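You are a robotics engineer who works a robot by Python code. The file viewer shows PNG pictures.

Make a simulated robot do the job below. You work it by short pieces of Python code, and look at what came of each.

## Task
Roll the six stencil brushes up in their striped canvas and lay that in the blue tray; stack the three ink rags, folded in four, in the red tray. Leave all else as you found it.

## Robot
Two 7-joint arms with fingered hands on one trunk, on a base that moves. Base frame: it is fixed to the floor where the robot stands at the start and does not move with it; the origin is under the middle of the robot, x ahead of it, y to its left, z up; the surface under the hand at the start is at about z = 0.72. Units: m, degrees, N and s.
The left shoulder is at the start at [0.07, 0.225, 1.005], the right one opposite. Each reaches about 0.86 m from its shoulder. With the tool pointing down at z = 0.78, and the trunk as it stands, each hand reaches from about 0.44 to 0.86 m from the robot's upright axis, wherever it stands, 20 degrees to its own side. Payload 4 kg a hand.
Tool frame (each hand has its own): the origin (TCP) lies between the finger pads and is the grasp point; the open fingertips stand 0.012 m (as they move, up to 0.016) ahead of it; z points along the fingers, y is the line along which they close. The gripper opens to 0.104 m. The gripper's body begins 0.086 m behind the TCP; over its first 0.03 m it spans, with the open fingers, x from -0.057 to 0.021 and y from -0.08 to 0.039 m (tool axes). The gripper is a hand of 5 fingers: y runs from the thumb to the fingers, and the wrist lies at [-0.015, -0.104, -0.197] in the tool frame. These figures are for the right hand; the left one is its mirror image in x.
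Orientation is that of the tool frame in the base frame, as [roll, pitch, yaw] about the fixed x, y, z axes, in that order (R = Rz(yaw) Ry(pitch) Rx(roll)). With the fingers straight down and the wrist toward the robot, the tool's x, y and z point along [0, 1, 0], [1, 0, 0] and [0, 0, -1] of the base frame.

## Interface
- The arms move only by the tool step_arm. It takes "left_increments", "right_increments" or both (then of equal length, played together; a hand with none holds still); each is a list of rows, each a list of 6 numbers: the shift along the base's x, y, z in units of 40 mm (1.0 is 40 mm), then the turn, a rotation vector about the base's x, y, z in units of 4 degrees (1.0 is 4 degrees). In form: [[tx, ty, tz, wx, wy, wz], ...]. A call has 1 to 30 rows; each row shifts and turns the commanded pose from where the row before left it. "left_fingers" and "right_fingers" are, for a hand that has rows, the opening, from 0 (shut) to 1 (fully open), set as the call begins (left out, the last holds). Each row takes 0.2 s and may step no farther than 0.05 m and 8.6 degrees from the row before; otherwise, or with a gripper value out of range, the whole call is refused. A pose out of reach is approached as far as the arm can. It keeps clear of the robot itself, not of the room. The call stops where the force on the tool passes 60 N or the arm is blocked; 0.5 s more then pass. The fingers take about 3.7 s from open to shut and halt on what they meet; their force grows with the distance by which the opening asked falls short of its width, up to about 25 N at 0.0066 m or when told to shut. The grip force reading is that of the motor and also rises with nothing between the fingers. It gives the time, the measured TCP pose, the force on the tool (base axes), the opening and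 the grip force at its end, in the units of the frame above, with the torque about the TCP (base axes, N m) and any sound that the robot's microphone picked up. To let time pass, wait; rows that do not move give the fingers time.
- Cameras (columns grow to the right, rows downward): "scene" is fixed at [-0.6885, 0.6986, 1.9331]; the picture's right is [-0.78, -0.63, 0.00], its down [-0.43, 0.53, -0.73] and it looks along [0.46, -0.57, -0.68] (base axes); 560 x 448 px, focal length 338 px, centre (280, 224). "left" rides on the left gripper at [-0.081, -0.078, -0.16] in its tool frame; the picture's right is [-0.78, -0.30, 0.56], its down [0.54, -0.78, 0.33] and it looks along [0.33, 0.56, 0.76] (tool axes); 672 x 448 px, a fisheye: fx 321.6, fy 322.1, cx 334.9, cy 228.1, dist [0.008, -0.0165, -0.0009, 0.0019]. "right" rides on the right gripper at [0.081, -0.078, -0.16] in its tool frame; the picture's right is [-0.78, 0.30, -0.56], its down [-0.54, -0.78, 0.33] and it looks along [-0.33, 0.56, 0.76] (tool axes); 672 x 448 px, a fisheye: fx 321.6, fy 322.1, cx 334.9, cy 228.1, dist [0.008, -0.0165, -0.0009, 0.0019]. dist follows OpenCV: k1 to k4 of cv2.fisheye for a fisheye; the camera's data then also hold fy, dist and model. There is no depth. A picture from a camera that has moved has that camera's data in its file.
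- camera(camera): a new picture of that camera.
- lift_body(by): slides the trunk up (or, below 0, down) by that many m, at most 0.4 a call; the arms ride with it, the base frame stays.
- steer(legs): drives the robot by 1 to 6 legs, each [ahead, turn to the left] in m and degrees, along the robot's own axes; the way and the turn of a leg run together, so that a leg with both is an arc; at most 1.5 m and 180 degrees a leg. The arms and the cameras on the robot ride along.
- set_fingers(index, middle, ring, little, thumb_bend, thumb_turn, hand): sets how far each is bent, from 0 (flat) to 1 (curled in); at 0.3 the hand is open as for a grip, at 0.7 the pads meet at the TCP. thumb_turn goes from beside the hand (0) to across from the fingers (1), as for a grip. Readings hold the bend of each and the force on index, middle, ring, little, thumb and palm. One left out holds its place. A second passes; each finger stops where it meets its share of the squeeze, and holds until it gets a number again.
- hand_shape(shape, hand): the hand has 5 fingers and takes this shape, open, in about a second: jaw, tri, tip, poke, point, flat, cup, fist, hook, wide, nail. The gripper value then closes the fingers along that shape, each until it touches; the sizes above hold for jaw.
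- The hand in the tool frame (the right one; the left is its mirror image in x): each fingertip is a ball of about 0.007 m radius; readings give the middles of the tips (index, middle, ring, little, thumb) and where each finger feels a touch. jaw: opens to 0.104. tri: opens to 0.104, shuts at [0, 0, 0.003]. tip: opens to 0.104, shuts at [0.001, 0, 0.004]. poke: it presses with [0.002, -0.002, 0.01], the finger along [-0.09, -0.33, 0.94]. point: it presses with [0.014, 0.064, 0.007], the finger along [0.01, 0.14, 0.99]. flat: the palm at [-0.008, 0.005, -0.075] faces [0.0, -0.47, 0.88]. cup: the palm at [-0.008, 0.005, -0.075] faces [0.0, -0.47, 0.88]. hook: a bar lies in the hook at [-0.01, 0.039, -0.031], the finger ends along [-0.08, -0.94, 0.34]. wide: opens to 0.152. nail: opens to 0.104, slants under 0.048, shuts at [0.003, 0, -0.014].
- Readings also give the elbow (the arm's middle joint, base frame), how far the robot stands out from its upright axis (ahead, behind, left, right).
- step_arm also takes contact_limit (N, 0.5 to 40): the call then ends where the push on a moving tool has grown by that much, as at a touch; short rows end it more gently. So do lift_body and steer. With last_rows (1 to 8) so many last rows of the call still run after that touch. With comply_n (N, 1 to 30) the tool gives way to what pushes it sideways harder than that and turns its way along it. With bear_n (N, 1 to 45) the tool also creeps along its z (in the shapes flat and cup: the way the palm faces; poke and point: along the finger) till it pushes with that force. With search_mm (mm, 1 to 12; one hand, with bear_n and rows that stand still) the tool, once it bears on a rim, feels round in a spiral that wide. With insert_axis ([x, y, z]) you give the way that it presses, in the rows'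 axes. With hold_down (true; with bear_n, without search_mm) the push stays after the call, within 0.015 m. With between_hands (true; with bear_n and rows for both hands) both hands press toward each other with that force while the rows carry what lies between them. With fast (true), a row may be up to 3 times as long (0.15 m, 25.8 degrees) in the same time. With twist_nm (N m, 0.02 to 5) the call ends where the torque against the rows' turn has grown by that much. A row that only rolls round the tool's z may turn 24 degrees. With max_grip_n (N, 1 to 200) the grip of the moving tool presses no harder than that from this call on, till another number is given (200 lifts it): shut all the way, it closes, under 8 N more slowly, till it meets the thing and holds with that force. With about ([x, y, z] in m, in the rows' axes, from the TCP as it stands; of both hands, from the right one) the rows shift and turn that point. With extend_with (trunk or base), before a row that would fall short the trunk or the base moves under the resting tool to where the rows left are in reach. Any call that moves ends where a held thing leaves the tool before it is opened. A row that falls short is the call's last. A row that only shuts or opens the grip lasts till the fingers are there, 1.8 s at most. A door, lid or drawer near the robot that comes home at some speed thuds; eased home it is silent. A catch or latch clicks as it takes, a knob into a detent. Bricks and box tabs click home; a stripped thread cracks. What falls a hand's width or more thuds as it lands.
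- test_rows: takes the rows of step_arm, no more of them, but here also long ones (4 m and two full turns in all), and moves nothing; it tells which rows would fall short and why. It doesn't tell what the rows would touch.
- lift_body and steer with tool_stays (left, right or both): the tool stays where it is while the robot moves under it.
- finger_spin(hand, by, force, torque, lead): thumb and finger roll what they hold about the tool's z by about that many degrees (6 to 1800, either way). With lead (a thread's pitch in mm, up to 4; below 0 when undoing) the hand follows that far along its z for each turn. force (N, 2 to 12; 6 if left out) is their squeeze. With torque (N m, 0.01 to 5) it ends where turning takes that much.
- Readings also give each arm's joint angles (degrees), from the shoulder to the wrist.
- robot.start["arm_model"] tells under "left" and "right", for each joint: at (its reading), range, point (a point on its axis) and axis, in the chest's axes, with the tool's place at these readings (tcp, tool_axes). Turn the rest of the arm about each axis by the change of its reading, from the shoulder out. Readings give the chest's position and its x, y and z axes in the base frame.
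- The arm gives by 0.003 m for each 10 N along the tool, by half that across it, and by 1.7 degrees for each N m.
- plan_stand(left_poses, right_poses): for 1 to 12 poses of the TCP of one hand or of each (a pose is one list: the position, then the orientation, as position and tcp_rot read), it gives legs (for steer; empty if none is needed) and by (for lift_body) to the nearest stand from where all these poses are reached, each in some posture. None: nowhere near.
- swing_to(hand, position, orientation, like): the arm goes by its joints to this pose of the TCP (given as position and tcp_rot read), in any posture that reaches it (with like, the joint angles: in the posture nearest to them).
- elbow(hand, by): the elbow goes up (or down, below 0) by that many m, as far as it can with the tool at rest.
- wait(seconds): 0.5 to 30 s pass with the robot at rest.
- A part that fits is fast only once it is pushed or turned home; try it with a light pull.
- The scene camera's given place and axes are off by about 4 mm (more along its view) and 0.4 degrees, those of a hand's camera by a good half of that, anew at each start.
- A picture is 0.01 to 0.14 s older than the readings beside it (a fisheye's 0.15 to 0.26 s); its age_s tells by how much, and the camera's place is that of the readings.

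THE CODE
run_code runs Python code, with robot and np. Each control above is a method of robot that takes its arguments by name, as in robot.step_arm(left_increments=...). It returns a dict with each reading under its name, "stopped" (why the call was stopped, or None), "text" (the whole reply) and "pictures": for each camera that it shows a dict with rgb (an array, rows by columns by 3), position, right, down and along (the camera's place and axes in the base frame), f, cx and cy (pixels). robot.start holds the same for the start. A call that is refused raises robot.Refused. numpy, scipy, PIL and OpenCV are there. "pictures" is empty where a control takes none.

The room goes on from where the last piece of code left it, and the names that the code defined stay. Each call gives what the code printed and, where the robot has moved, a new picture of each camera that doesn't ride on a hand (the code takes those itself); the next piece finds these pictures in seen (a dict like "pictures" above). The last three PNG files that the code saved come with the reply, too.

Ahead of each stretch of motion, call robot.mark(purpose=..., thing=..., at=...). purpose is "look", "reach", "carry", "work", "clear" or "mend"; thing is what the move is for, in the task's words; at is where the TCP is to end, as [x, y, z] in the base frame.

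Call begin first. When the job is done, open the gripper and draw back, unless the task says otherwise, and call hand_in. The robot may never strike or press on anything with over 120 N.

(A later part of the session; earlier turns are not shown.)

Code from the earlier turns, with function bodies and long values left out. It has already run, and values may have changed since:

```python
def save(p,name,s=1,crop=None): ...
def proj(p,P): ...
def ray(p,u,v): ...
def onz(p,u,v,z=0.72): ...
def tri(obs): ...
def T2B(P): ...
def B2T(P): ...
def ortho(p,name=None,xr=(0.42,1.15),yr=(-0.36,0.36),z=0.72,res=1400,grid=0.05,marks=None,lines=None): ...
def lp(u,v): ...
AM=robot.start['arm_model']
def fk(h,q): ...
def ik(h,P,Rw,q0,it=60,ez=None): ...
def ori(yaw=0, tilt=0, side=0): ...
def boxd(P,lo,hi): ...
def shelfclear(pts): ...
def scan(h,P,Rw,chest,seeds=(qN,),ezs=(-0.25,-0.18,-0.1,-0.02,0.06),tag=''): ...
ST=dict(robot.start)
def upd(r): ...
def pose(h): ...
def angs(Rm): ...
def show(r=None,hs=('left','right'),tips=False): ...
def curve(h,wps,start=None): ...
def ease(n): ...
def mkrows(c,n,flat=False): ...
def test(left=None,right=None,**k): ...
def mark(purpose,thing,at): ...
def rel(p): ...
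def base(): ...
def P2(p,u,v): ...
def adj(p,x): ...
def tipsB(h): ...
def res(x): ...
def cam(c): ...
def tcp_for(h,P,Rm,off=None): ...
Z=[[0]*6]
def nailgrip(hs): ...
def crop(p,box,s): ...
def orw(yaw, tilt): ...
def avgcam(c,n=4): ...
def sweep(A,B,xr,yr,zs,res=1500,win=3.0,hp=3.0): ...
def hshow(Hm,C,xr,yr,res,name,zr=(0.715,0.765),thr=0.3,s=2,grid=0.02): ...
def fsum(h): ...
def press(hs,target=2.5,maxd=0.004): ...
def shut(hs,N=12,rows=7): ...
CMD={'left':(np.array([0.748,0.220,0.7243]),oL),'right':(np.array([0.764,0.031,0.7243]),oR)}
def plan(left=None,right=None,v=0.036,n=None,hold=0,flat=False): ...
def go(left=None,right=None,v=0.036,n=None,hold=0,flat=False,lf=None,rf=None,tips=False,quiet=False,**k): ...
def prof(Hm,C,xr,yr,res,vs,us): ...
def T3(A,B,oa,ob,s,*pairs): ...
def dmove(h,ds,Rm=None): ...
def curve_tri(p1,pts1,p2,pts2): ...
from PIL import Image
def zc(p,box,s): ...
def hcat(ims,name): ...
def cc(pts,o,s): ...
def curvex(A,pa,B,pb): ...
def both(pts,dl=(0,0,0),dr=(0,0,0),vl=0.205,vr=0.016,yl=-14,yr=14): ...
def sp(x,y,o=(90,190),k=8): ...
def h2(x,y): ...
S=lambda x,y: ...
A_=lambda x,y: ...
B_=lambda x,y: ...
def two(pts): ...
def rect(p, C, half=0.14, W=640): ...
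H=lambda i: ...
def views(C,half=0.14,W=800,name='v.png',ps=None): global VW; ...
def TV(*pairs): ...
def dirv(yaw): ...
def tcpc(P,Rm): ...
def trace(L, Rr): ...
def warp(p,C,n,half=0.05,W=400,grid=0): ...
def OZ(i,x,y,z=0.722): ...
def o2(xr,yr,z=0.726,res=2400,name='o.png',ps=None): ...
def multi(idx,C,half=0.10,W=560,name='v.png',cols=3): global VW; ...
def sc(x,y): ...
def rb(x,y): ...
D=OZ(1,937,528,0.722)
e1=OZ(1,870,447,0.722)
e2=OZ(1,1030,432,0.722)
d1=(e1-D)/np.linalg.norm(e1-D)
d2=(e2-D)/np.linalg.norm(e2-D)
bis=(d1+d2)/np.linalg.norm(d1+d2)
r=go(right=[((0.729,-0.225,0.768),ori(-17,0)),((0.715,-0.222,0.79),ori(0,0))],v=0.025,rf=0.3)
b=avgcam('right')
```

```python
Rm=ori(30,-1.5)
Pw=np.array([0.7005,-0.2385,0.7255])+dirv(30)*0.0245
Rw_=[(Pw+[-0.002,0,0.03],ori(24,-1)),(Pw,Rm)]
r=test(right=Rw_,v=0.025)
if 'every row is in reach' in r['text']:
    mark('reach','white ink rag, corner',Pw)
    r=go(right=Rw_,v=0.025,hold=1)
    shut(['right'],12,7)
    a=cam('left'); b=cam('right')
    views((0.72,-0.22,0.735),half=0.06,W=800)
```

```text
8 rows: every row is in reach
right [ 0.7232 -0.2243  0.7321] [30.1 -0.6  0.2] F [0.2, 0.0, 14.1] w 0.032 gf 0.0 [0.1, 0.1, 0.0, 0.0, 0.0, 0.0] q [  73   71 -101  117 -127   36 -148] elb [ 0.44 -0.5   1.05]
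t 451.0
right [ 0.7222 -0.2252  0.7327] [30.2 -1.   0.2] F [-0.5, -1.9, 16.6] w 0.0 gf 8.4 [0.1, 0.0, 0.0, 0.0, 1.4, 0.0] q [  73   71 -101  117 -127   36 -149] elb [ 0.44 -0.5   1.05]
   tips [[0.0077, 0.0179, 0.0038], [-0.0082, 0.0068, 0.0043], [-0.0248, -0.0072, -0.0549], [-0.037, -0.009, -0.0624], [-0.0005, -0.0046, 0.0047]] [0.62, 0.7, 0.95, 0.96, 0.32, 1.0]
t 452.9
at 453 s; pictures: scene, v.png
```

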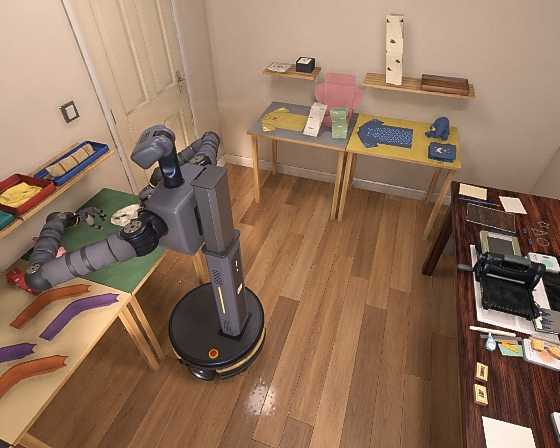

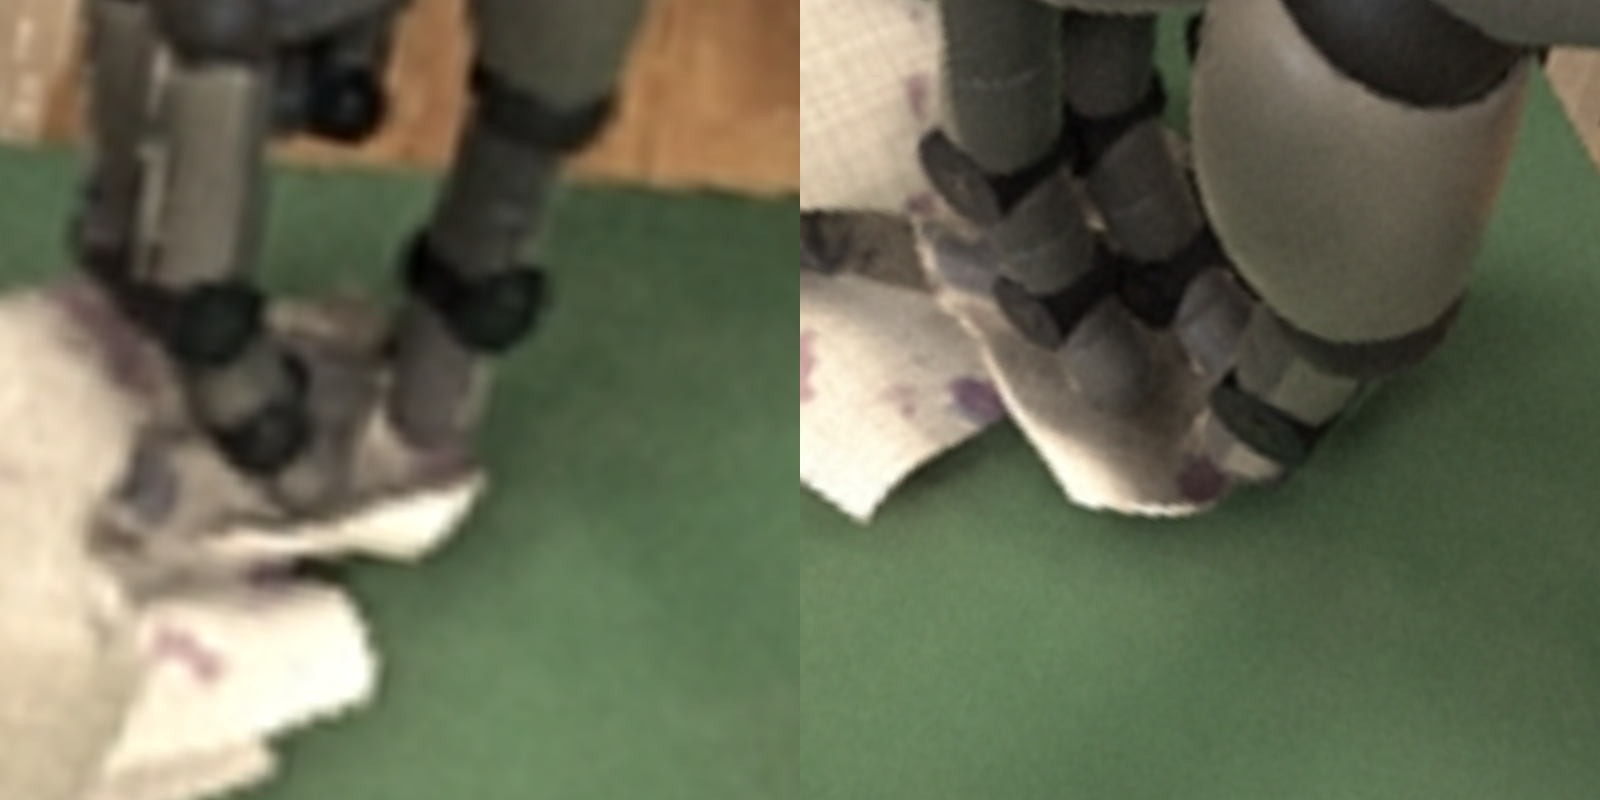

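```python
CMD.pop('right',None)
mark('work','white ink rag, lift by its corner',(0.745,-0.13,1.05))
r=go(right=[((0.7225,-0.225,0.745),ori(30,-1)),((0.73,-0.21,0.80),ori(25,-1))],v=0.015,tips=True)
a=cam('left'); b=cam('right')
views((0.73,-0.2,0.78),half=0.07,W=800)
```

```text
right [ 0.7284 -0.211   0.7923] [24.9 -1.9 -0.1] F [1.3, -0.9, -0.9] w 0.0 gf 11.9 [0.0, 0.0, 0.1, 0.0, 0.0, 0.0] q [  82   71  -99  123 -123   48 -141] elb [ 0.45 -0.5   1.06]
   tips [[0.0078, 0.0144, 0.0034], [-0.0101, -0.0044, -0.0009], [-0.0252, -0.0054, -0.0648], [-0.0368, -0.0057, -0.071], [0.0028, 0.0053, 0.0003]] [0.65, 0.74, 1.0, 1.0, 0.7, 1.0]
t 454.4
at 454 s; pictures: scene, v.png
```

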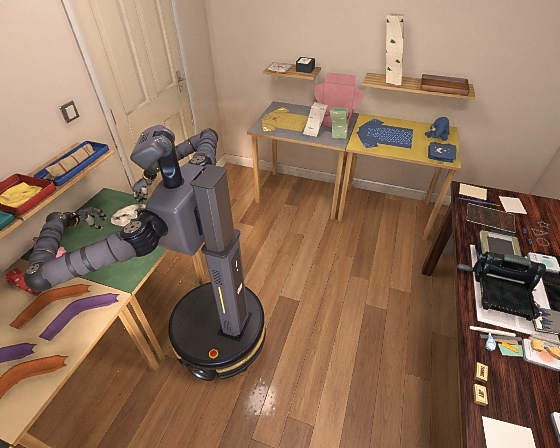

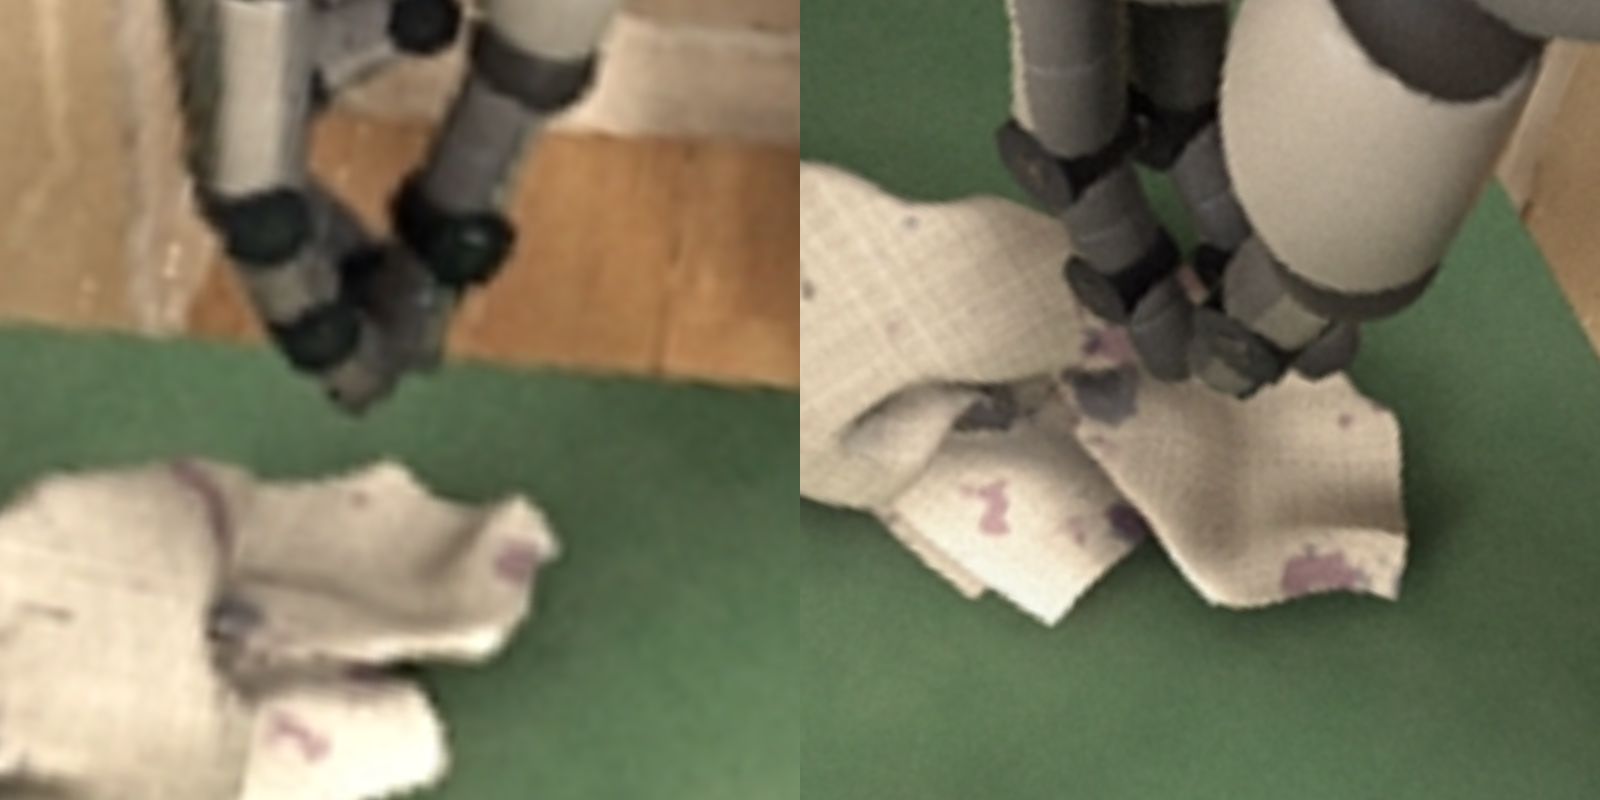

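```python
o=TV(('A',560,548,1396,600),('ridgeR',524,495,1406,537),('purple',517,560,1322,572),('bend',490,655,1215,603),('P',390,463,1397,415),('spot',358,497,1345,420),('valley',475,520,1402,490))
views((0.715,-0.225,0.735),half=0.04,W=800)
```

```text
A [ 0.7034 -0.2345  0.7247] [-0.1 -0. ]
ridgeR [ 0.7118 -0.2387  0.7341] [-0.5 -0.2]
purple [ 0.7107 -0.2202  0.7319] [-0.3 -0.1]
bend [ 0.713  -0.1981  0.7261] [-0.2 -0.1]
P [ 0.7401 -0.2484  0.7323] [-0.5 -0.3]
spot [ 0.7442 -0.2381  0.7302] [-0.1 -0. ]
valley [ 0.7239 -0.2444  0.7242] [-1.8 -0.8]
at 454 s; pictures: v.png
```

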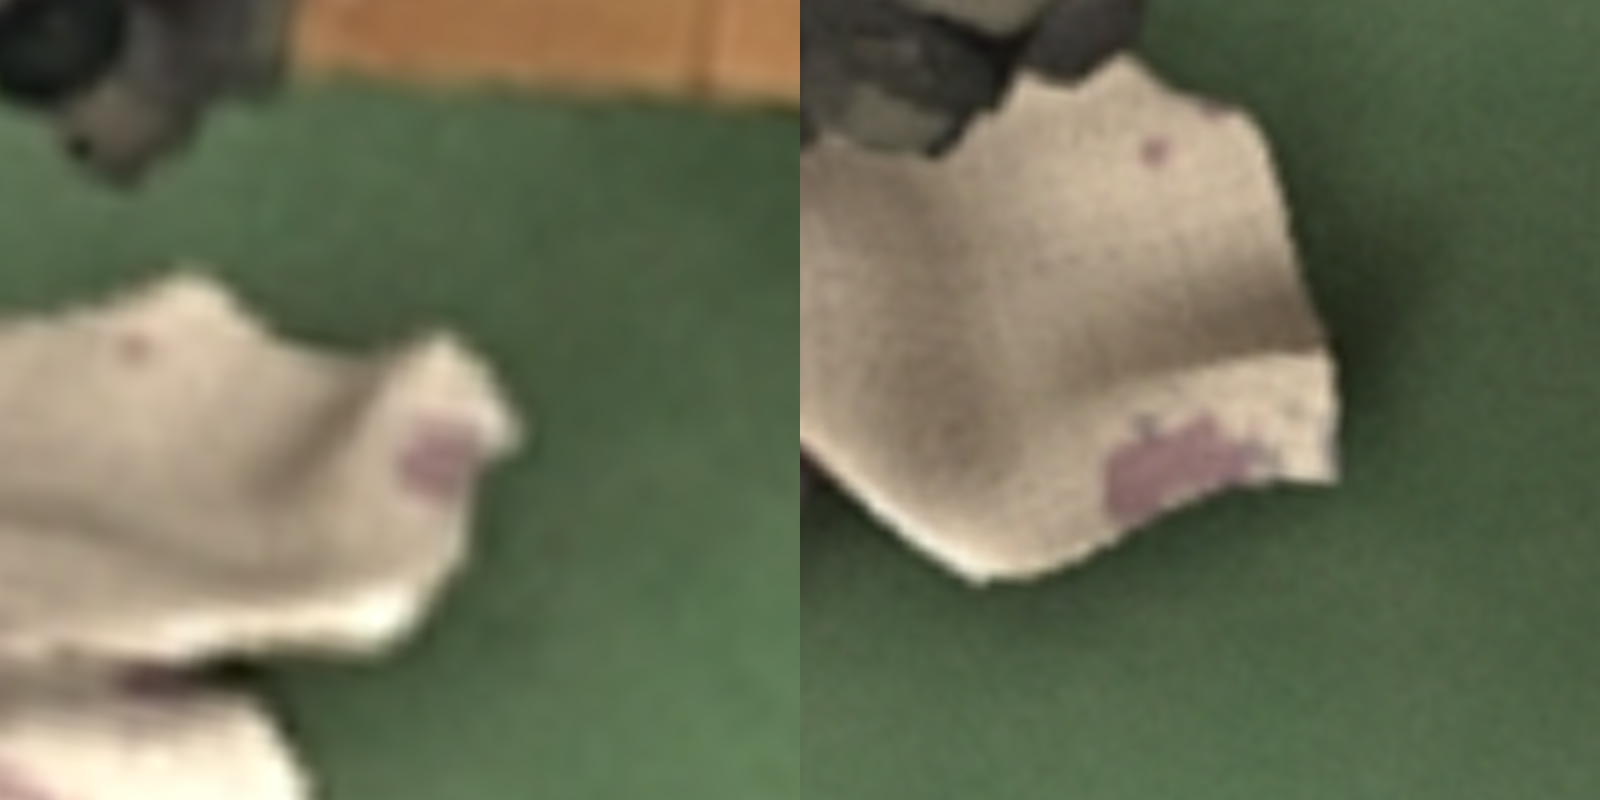

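```python
Rm=ori(0,-1.5)
Pw=np.array([0.7175,-0.222,0.7292])
mark('mend','white ink rag, pinch the corner again',Pw)
CMD.pop('right',None)
r=go(right=[((0.720,-0.218,0.785),ori(10,-1.5)),(Pw+[0,0,0.03],Rm)],n=6,rf=0.28,hold=1,tips=True)
r=go(right=[(Pw,Rm)],v=0.015,hold=1,tips=True)
a=cam('left'); b=cam('right')
views((0.715,-0.225,0.735),half=0.045,W=800)
```

```text
right [ 0.7178 -0.2224  0.7593] [-0.1 -1.2  0.3] F [0.6, 0.5, 0.1] w 0.0302 gf 0.1 [0.1, 0.1, 0.0, 0.0, 0.0, 0.0] q [  73   68  -97  127 -145   62 -105] elb [ 0.46 -0.49  1.04]
   tips [[0.0085, 0.022, 0.0038], [-0.0087, 0.0214, 0.0029], [-0.0251, -0.007, -0.0553], [-0.0359, -0.0075, -0.0627], [0.0002, -0.0235, 0.003]] [0.59, 0.59, 0.95, 0.96, 0.58, 1.0]
t 456.0
right [ 0.7184 -0.2216  0.7328] [-0.1 -1.  -0.3] F [2.2, -0.7, 5.3] w 0.0307 gf 0.1 [0.0, 0.0, 0.1, 0.1, 0.1, 0.0] q [  71   66 -100  124 -150   60 -102] elb [ 0.46 -0.49  1.03]
   tips [[0.008, 0.0214, 0.0028], [-0.0087, 0.0214, 0.0029], [-0.0251, -0.007, -0.0553], [-0.0359, -0.0075, -0.0627], [0.0002, -0.0235, 0.003]] [0.59, 0.59, 0.95, 0.96, 0.58, 1.0]
t 457.0
at 457 s; pictures: scene, v.png
```

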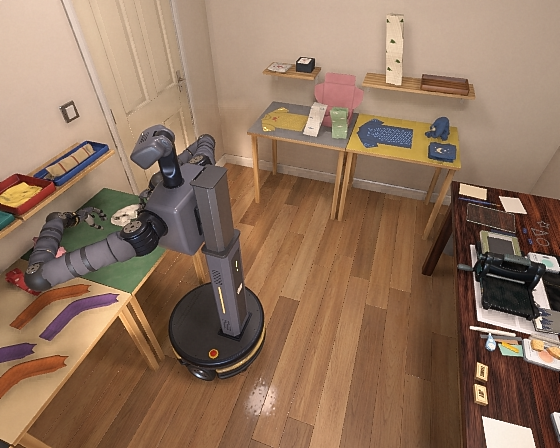

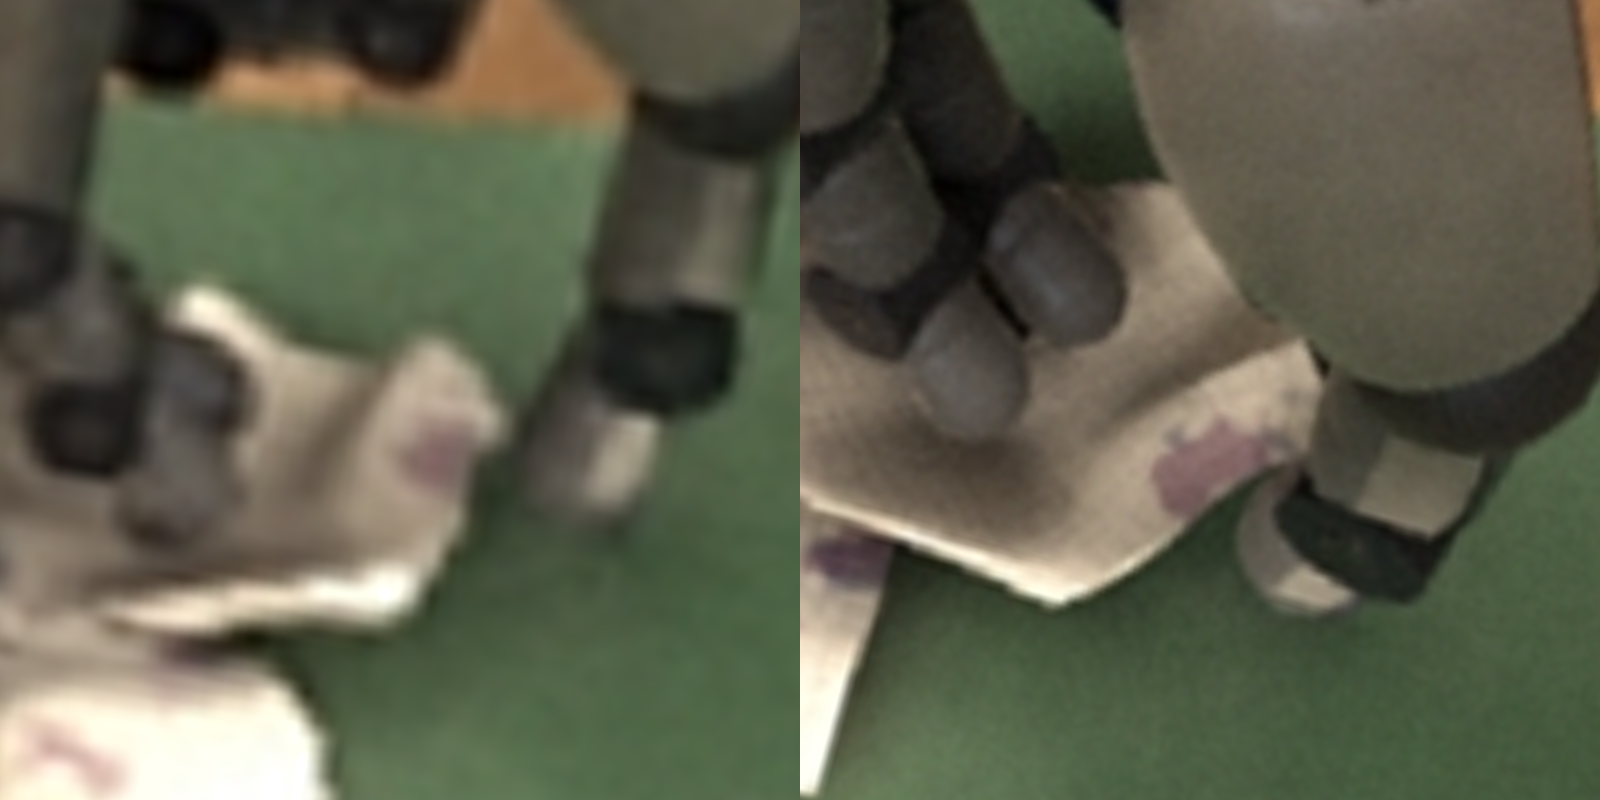

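```python
shut(['right'],12,8)
a=cam('left'); b=cam('right')
views((0.715,-0.225,0.735),half=0.045,W=800)
```

```text
right [ 0.7185 -0.2221  0.733 ] [-0.1 -1.1 -0.5] F [1.6, -1.5, 6.7] w 0.0 gf 12.1 [0.1, 0.1, 0.0, 0.0, 0.0, 0.1] q [  72   66 -100  124 -150   60 -102] elb [ 0.46 -0.49  1.03]
   tips [[0.0093, 0.0007, 0.0038], [-0.0072, 0.0018, 0.0038], [-0.025, -0.0071, -0.063], [-0.0362, -0.008, -0.0682], [-0.0002, -0.0084, 0.0044]] [0.7, 0.71, 1.0, 1.0, 0.7, 1.0]
t 459.5
at 460 s; pictures: scene, v.png
```

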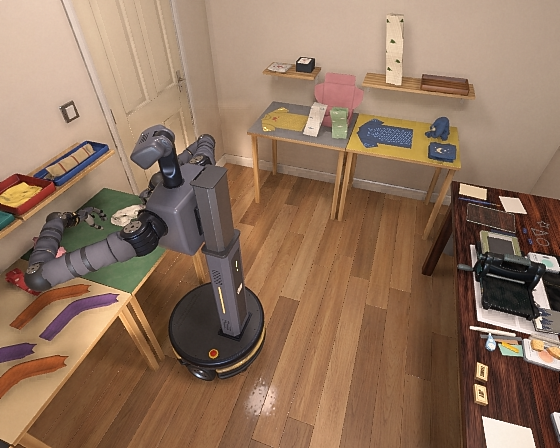

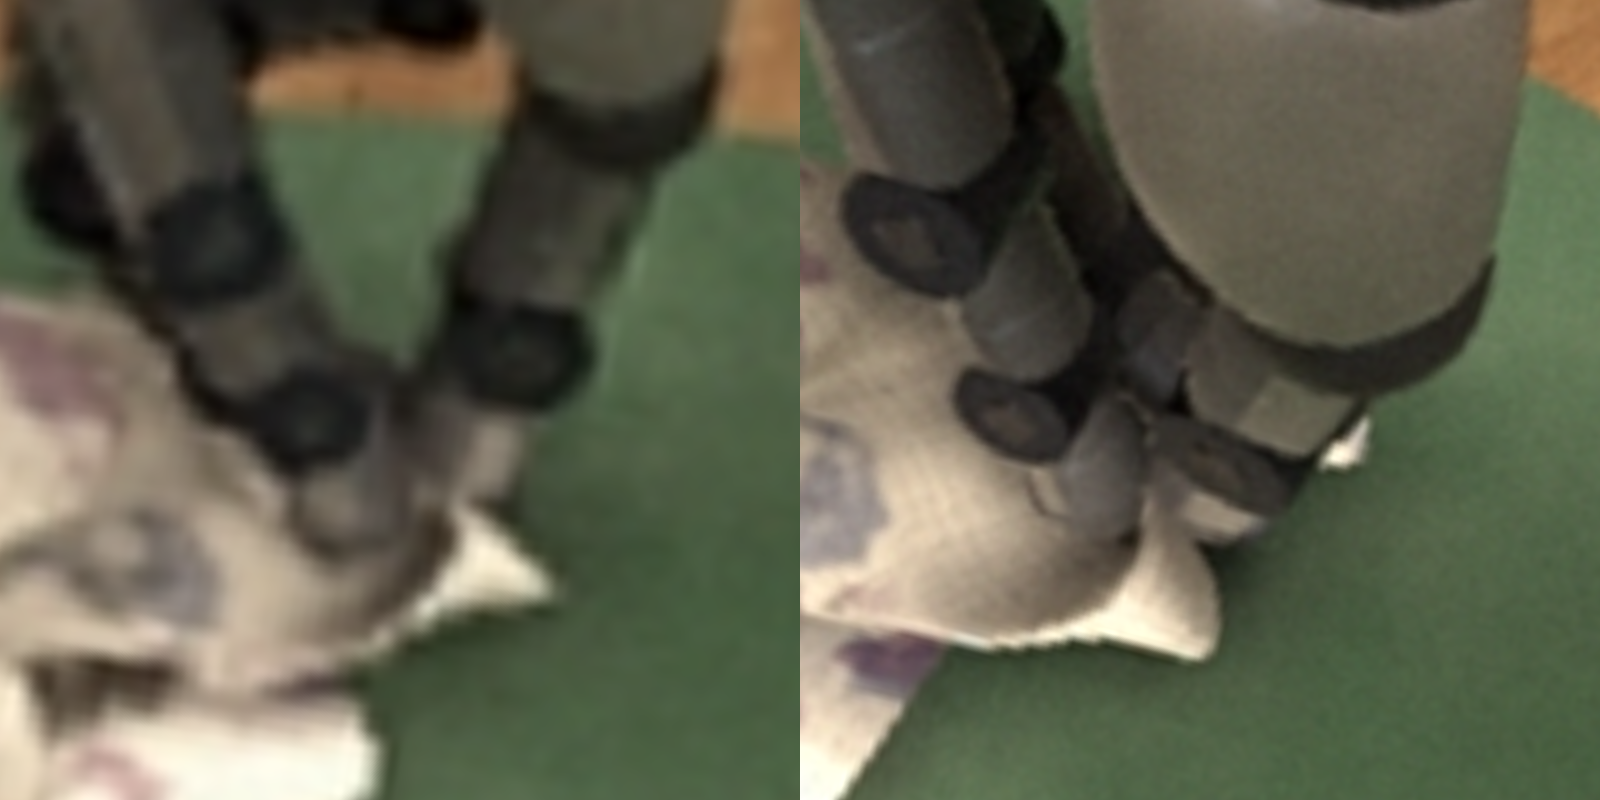

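```python
CMD.pop('right',None)
Rw_=[((0.722,-0.218,0.78),ori(0,-1)),((0.738,-0.17,0.92),ori(3,-3)),((0.745,-0.14,1.055),ori(6,-6))]
mark('work','white ink rag, let it hang open',Rw_[-1][0])
r=go(right=Rw_,v=0.03,hold=3,tips=True)
a=cam('left'); b=cam('right')
views((0.74,-0.13,0.88),half=0.18,W=800)
```

```text
right [ 0.7448 -0.1394  1.052 ] [ 6.  -6.4  0.5] F [0.2, 0.3, -1.5] w 0.0 gf 12.5 [0.0, 0.0, 0.1, 0.0, 0.0, 0.1] q [ 108   50  -79  114  -95   92 -122] elb [ 0.54 -0.43  1.16]
   tips [[0.0082, 0.0019, 0.0038], [-0.0072, 0.0018, 0.0038], [-0.0249, -0.0053, -0.0656], [-0.0371, -0.0051, -0.0713], [-0.0002, -0.0084, 0.0044]] [0.7, 0.71, 1.0, 1.0, 0.7, 1.0]
t 462.9
at 464 s; pictures: scene, v.png
```

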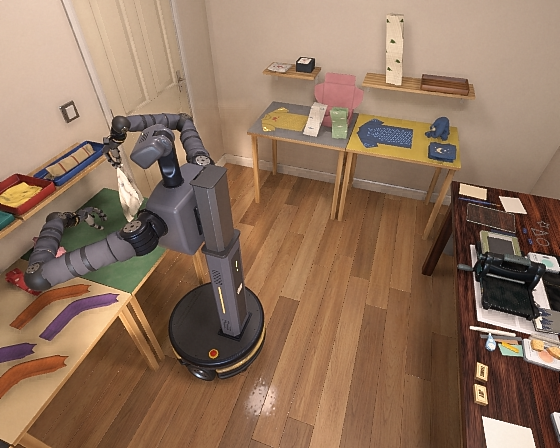

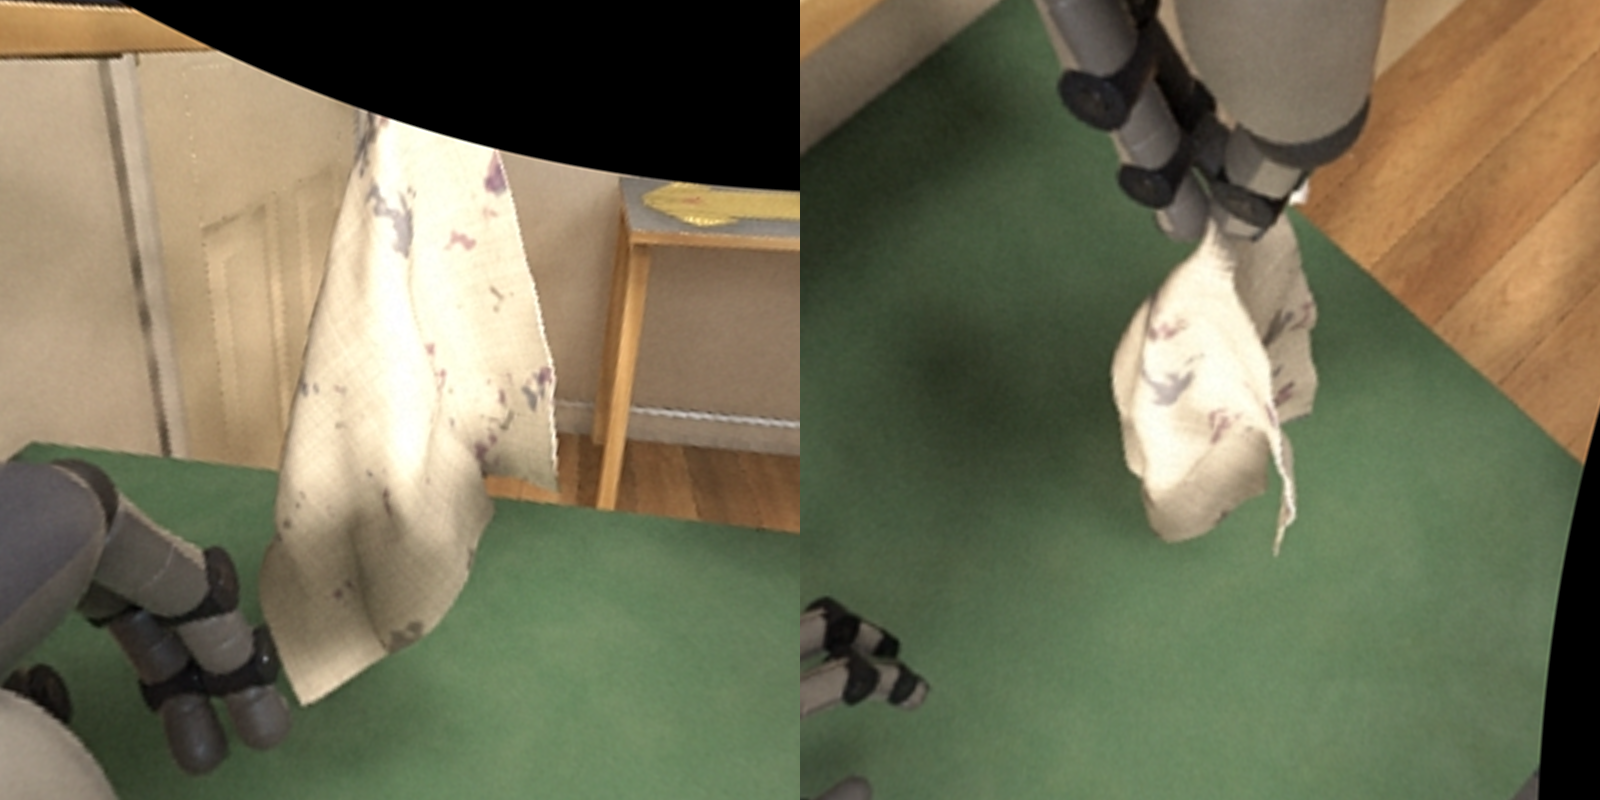

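```python
a=cam('left'); b=cam('right');a1,b1=a,b
a=cam('left'); b=cam('right')
print(np.abs(a['rgb'].astype(int)-a1['rgb']).max(axis=2).__gt__(50).sum(),np.abs(b['rgb'].astype(int)-b1['rgb']).max(axis=2).__gt__(50).sum())
views((0.71,-0.12,0.86),half=0.11,W=800)
def gam(name='v.png',g=2.0):
    im=np.array(Image.open(name)).astype(float)/255
    Image.fromarray((im**g*255).astype(np.uint8)).save(name)
gam()
```

```text
55 43
at 468 s; pictures: v.png
```

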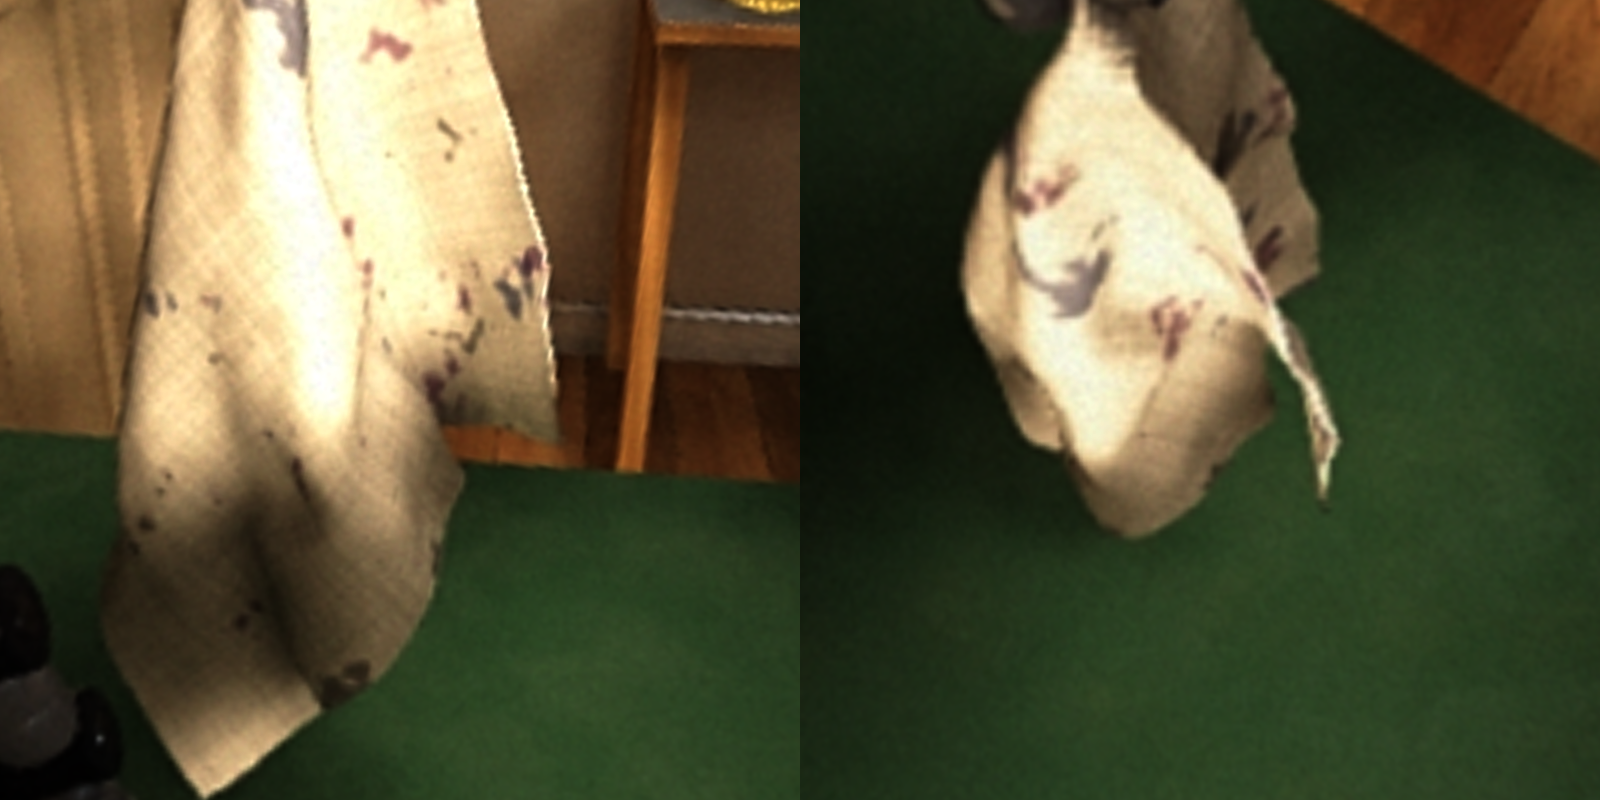

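```python
o=TV(('C',560,441,1327,512),('stain',532,262,1325,440),('pink',387,45,1172,320),('grey',448,135,1220,322),('blue',290,50,1075,290),('D',203,798,1060,450),('gs',345,685,1140,535),('fold',463,472,1272,405),('bs',440,395,1272,340))
C=o['C'];print(np.linalg.norm(C-pose('right')[0]))
for x,y in [(1305,375),(1290,345),(1270,322),(1240,310)]:
    print(x,y,np.round(B2T(onz(VW[1][0],*VW[1][1](x-800,y),0.845)),4))
```

```text
C [ 0.6649 -0.1135  0.8541] [ 0.8 -0.1]
stain [ 0.6756 -0.1219  0.902 ] [ 0.5 -0.1]
pink [ 0.7134 -0.1165  0.9571] [-1.1  0.1]
grey [ 0.7036 -0.1264  0.9335] [-5.5  0.3]
blue [ 0.7345 -0.1111  0.9566] [-0.2 -0. ]
D [ 0.7631 -0.0945  0.7239] [ 5.2 -0.5]
gs [ 0.7147 -0.0821  0.7894] [ 5.4 -0.6]
fold [ 0.6934 -0.1352  0.8276] [-0.5  0. ]
bs [ 0.7022 -0.148   0.8462] [-0.9  0. ]
0.21503321479118795
1305 375 [ 0.6898 -0.1447  0.845 ]
1290 345 [ 0.6981 -0.1498  0.845 ]
1270 322 [ 0.7066 -0.1524  0.845 ]
1240 310 [ 0.7158 -0.1507  0.845 ]
at 468 s; pictures: none, as the robot has not moved
```

```python
Rw_=[((0.772,-0.12,1.058),ori(-20,-6))]
for side,tilt in [(-45,8),(-55,8),(-65,5)]:
    Rm=ori(19,tilt,side)
    Lw=[((0.715,0.04,0.875),ori(-20,10,-35)),((0.692,-0.010,0.882),Rm)]
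    r=test(left=Lw+[((0.713,-0.075,0.872),Rm)],right=Rw_,v=0.028)
    for ez in (-0.2,-0.1,0):
        q,e=ik('left',np.array([0.713,-0.075,0.872])-np.array([0.257,0.035,1.086]),Rm,ST['left_joint angles'],ez=ez,it=150);print(side,np.round(q),round(e,4),np.round(fk('left',q)[2][3]+[0.257,0.035,1.086],2))
print(AM['left']['range'])
```

```text
20 rows: every row is in reach
-45 [ 51.  14. -78. 124.  -2. -91. 120.] 0.0 [0.58 0.32 0.89]
-45 [ 72.  15. -96. 124.   9. -89. 141.] 0.0 [0.63 0.33 0.99]
-45 [  91.   11. -112.  124.   17.  -85.  161.] 0.0 [0.65 0.3  1.09]
20 rows: every row is in reach
-55 [ 51.  19. -82. 125.  -9. -80. 130.] 0.0001 [0.57 0.35 0.89]
-55 [  72.   18. -101.  125.   -2.  -82.  152.] 0.0 [0.63 0.35 0.99]
-55 [  92.   12. -118.  125.    5.  -82.  170.] 0.0156 [0.65 0.31 1.09]
21 rows: every row is in reach
-65 [ 50.  23. -85. 125. -15. -71. 142.] 0.0 [0.57 0.37 0.89]
-65 [  72.   21. -106.  125.  -11.  -76.  165.] 0.0001 [0.63 0.36 0.99]
-65 [  92.   13. -124.  125.   -6.  -79.  170.] 0.0881 [0.65 0.32 1.08]
[[-66.0, 170.0], [-23.0, 147.0], [-147.0, 147.0], [2.0, 144.0], [-164.0, 164.0], [-115.0, 115.0], [-172.0, 172.0]]
at 468 s; pictures: scene
```

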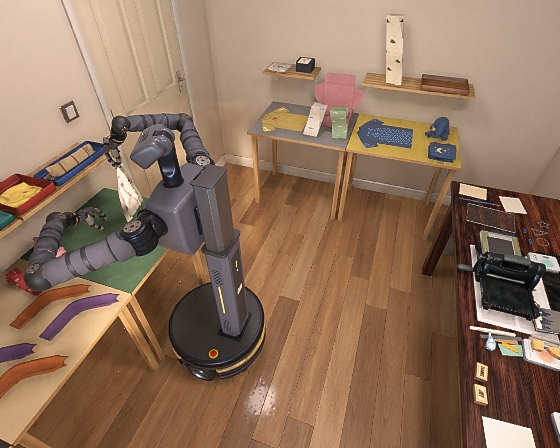

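```python
Rm=ori(19,8,-55)
Lw=[((0.715,0.045,0.875),ori(-20,10,-40)),((0.690,0.0,0.885),Rm)]
mark('reach','white ink rag, second corner',(0.713,-0.075,0.872))
r=go(left=Lw,right=Rw_,v=0.028,hold=2,lf=0.33)
a=cam('left'); b=cam('right')
views((0.72,-0.07,0.87),half=0.10,W=800);gam()
```

```text
left [0.6896 0.0009 0.885 ] [ 18.9   8.  -54.8] F [7.3, 3.6, -6.9] w 0.0357 gf 0.0 [0.0, 0.1, 0.1, 0.1, 0.0, 0.1] q [ 42  32 -73 139  -8 -79 123] elb [0.53 0.42 0.88]
right [ 0.7713 -0.1187  1.055 ] [-19.5  -6.4   0.5] F [0.6, -0.9, -0.9] w 0.0 gf 11.7 [0.0, 0.0, 0.0, 0.0, 0.0, 0.0] q [ 110   39  -83  107 -100  102  -96] elb [ 0.58 -0.38  1.18]
t 471.5
at 472 s; pictures: scene, v.png
```

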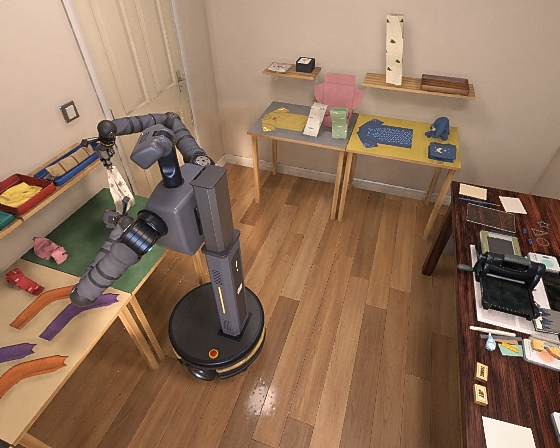

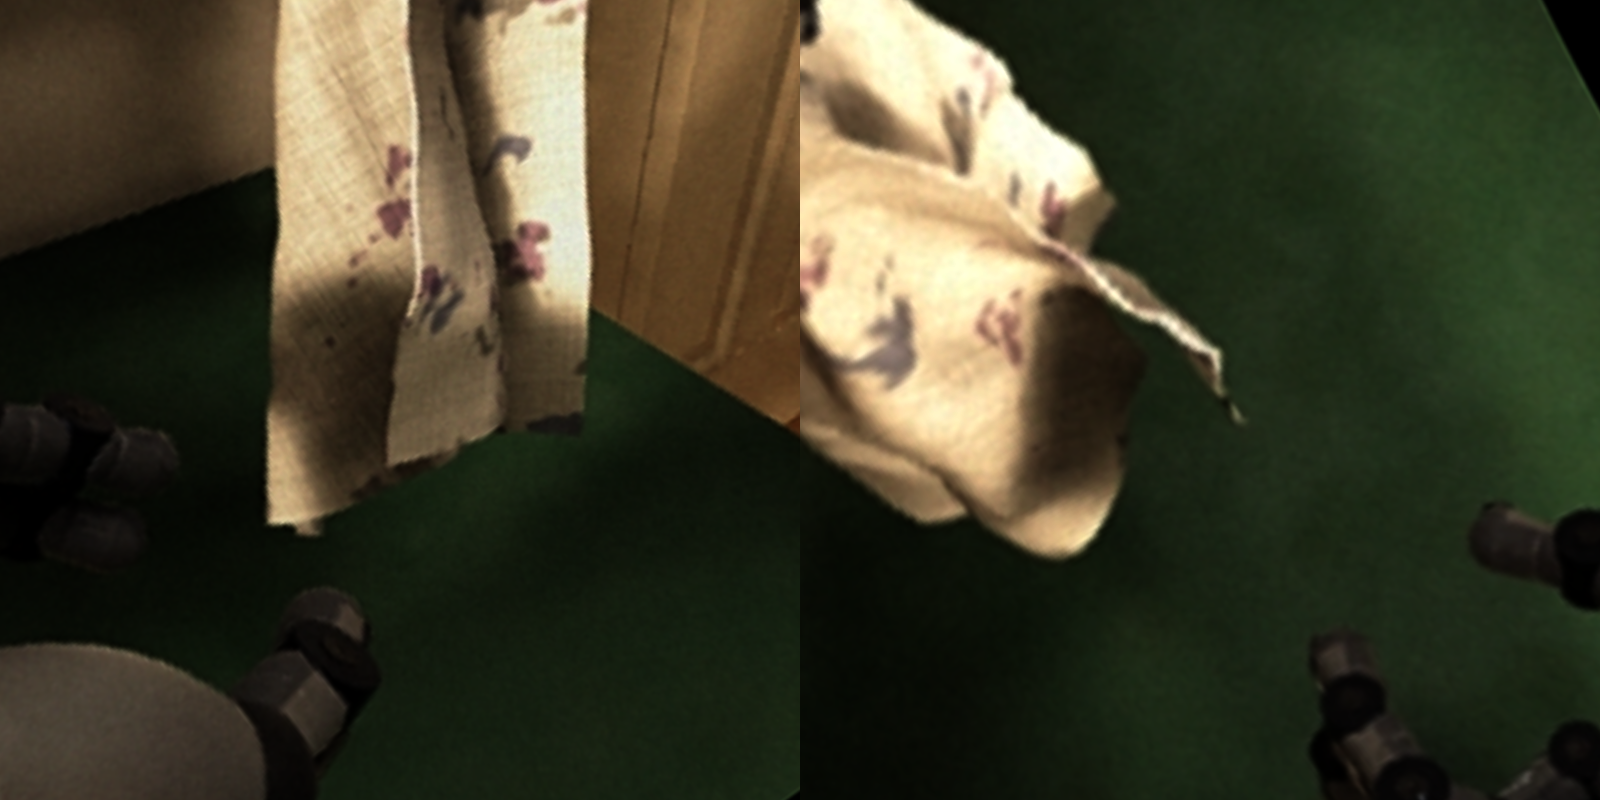

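```python
a=cam('left'); b=cam('right');a1,b1=a,b
a=cam('left'); b=cam('right')
print(np.abs(a['rgb'].astype(int)-a1['rgb']).max(axis=2).__gt__(50).sum(),np.abs(b['rgb'].astype(int)-b1['rgb']).max(axis=2).__gt__(50).sum())
views((0.715,-0.07,0.87),half=0.07,W=800)
```

```text
0 0
at 474 s; pictures: v.png
```

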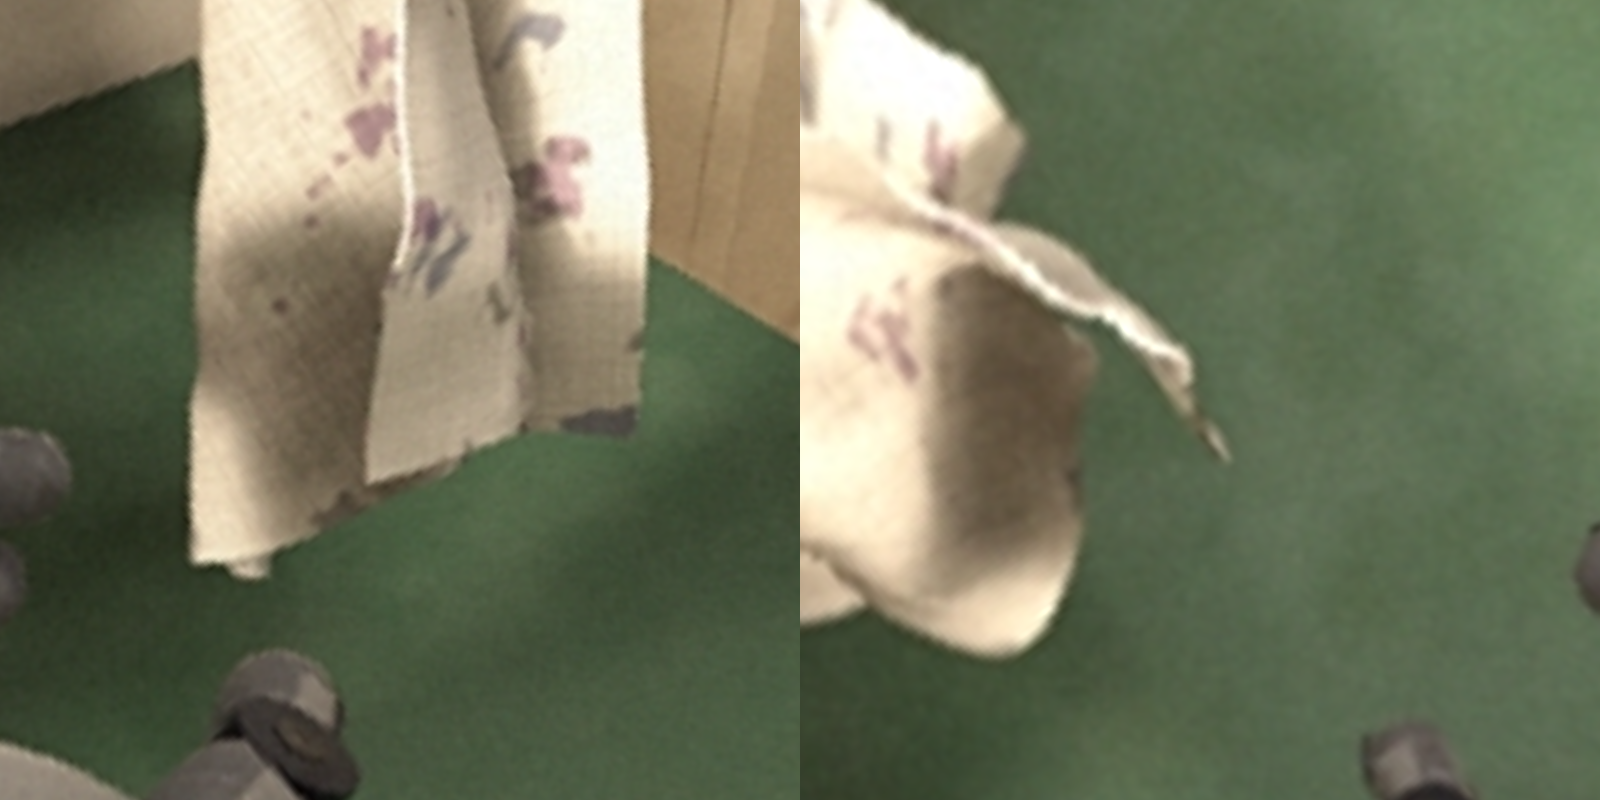

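```python
o=TV(('C',368,486,1232,466),('e1',385,290,1195,400),('e2',410,215,1187,355),('e3',402,60,1100,315),('b1',470,448,1150,340),('b2',522,425,1090,280),('thumb',280,700,1405,765))
p,Rm=pose('left');print(np.round(p+Rm@np.array(ST['left_fingertips'][4]),4))
trace([(420,468),(470,448),(522,425)],[(1232,466),(1195,380),(1150,320),(1090,270),(1040,230)])
```

```text
C [ 0.7137 -0.0597  0.8558] [-1.8 -0.9]
e1 [ 0.717  -0.0677  0.8935] [-0.8 -0.4]
e2 [ 0.7158 -0.0725  0.9068] [-0.3 -0.2]
e3 [ 0.7263 -0.0802  0.9272] [0.5 0.2]
b1 [ 0.716  -0.0877  0.8474] [-0.5 -0.3]
b2 [ 0.7199 -0.1049  0.8407] [-0.9 -0.5]
thumb [ 0.7022 -0.0114  0.8445] [-20.8 -14. ]
[ 0.6675 -0.0096  0.8799]
(420, 468) [ 0.713  -0.0732  0.8531] 0.1 [1201.  393.]
(470, 448) [ 0.714  -0.0864  0.8496] 0.1 [1162.  336.]
(522, 425) [ 0.7195 -0.1057  0.8408] 0.0 [1090.  270.]
at 474 s; pictures: none, as the robot has not moved
```

```python
Rm=ori(8,5,-55)
Pp=np.array([0.7148,-0.0785,0.869]);T_=tcpc(Pp,Rm)
mark('reach','white ink rag, second corner',T_)
r=go(left=[((0.708,-0.035,0.882),ori(11,6,-55)),(T_,Rm)],v=0.022,lf=0.26,tips=True)
a=cam('left'); b=cam('right')
views((0.715,-0.07,0.87),half=0.06,W=800)
```

```text
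left [ 0.7141 -0.0756  0.8714] [  8.1   5.  -55. ] F [4.2, 3.1, -5.7] w 0.0286 gf 0.1 [0.0, 0.0, 0.1, 0.0, 0.1, 0.0] q [ 48  24 -74 125   3 -66 120] elb [0.56 0.38 0.88]
   tips [[-0.0077, 0.0206, 0.0044], [0.0088, 0.0212, 0.0037], [0.0246, -0.007, -0.054], [0.0372, -0.0076, -0.0606], [0.0006, -0.0216, 0.0026]] [0.6, 0.59, 0.95, 0.96, 0.59, 1.0]
t 475.2
at 475 s; pictures: scene, v.png
```

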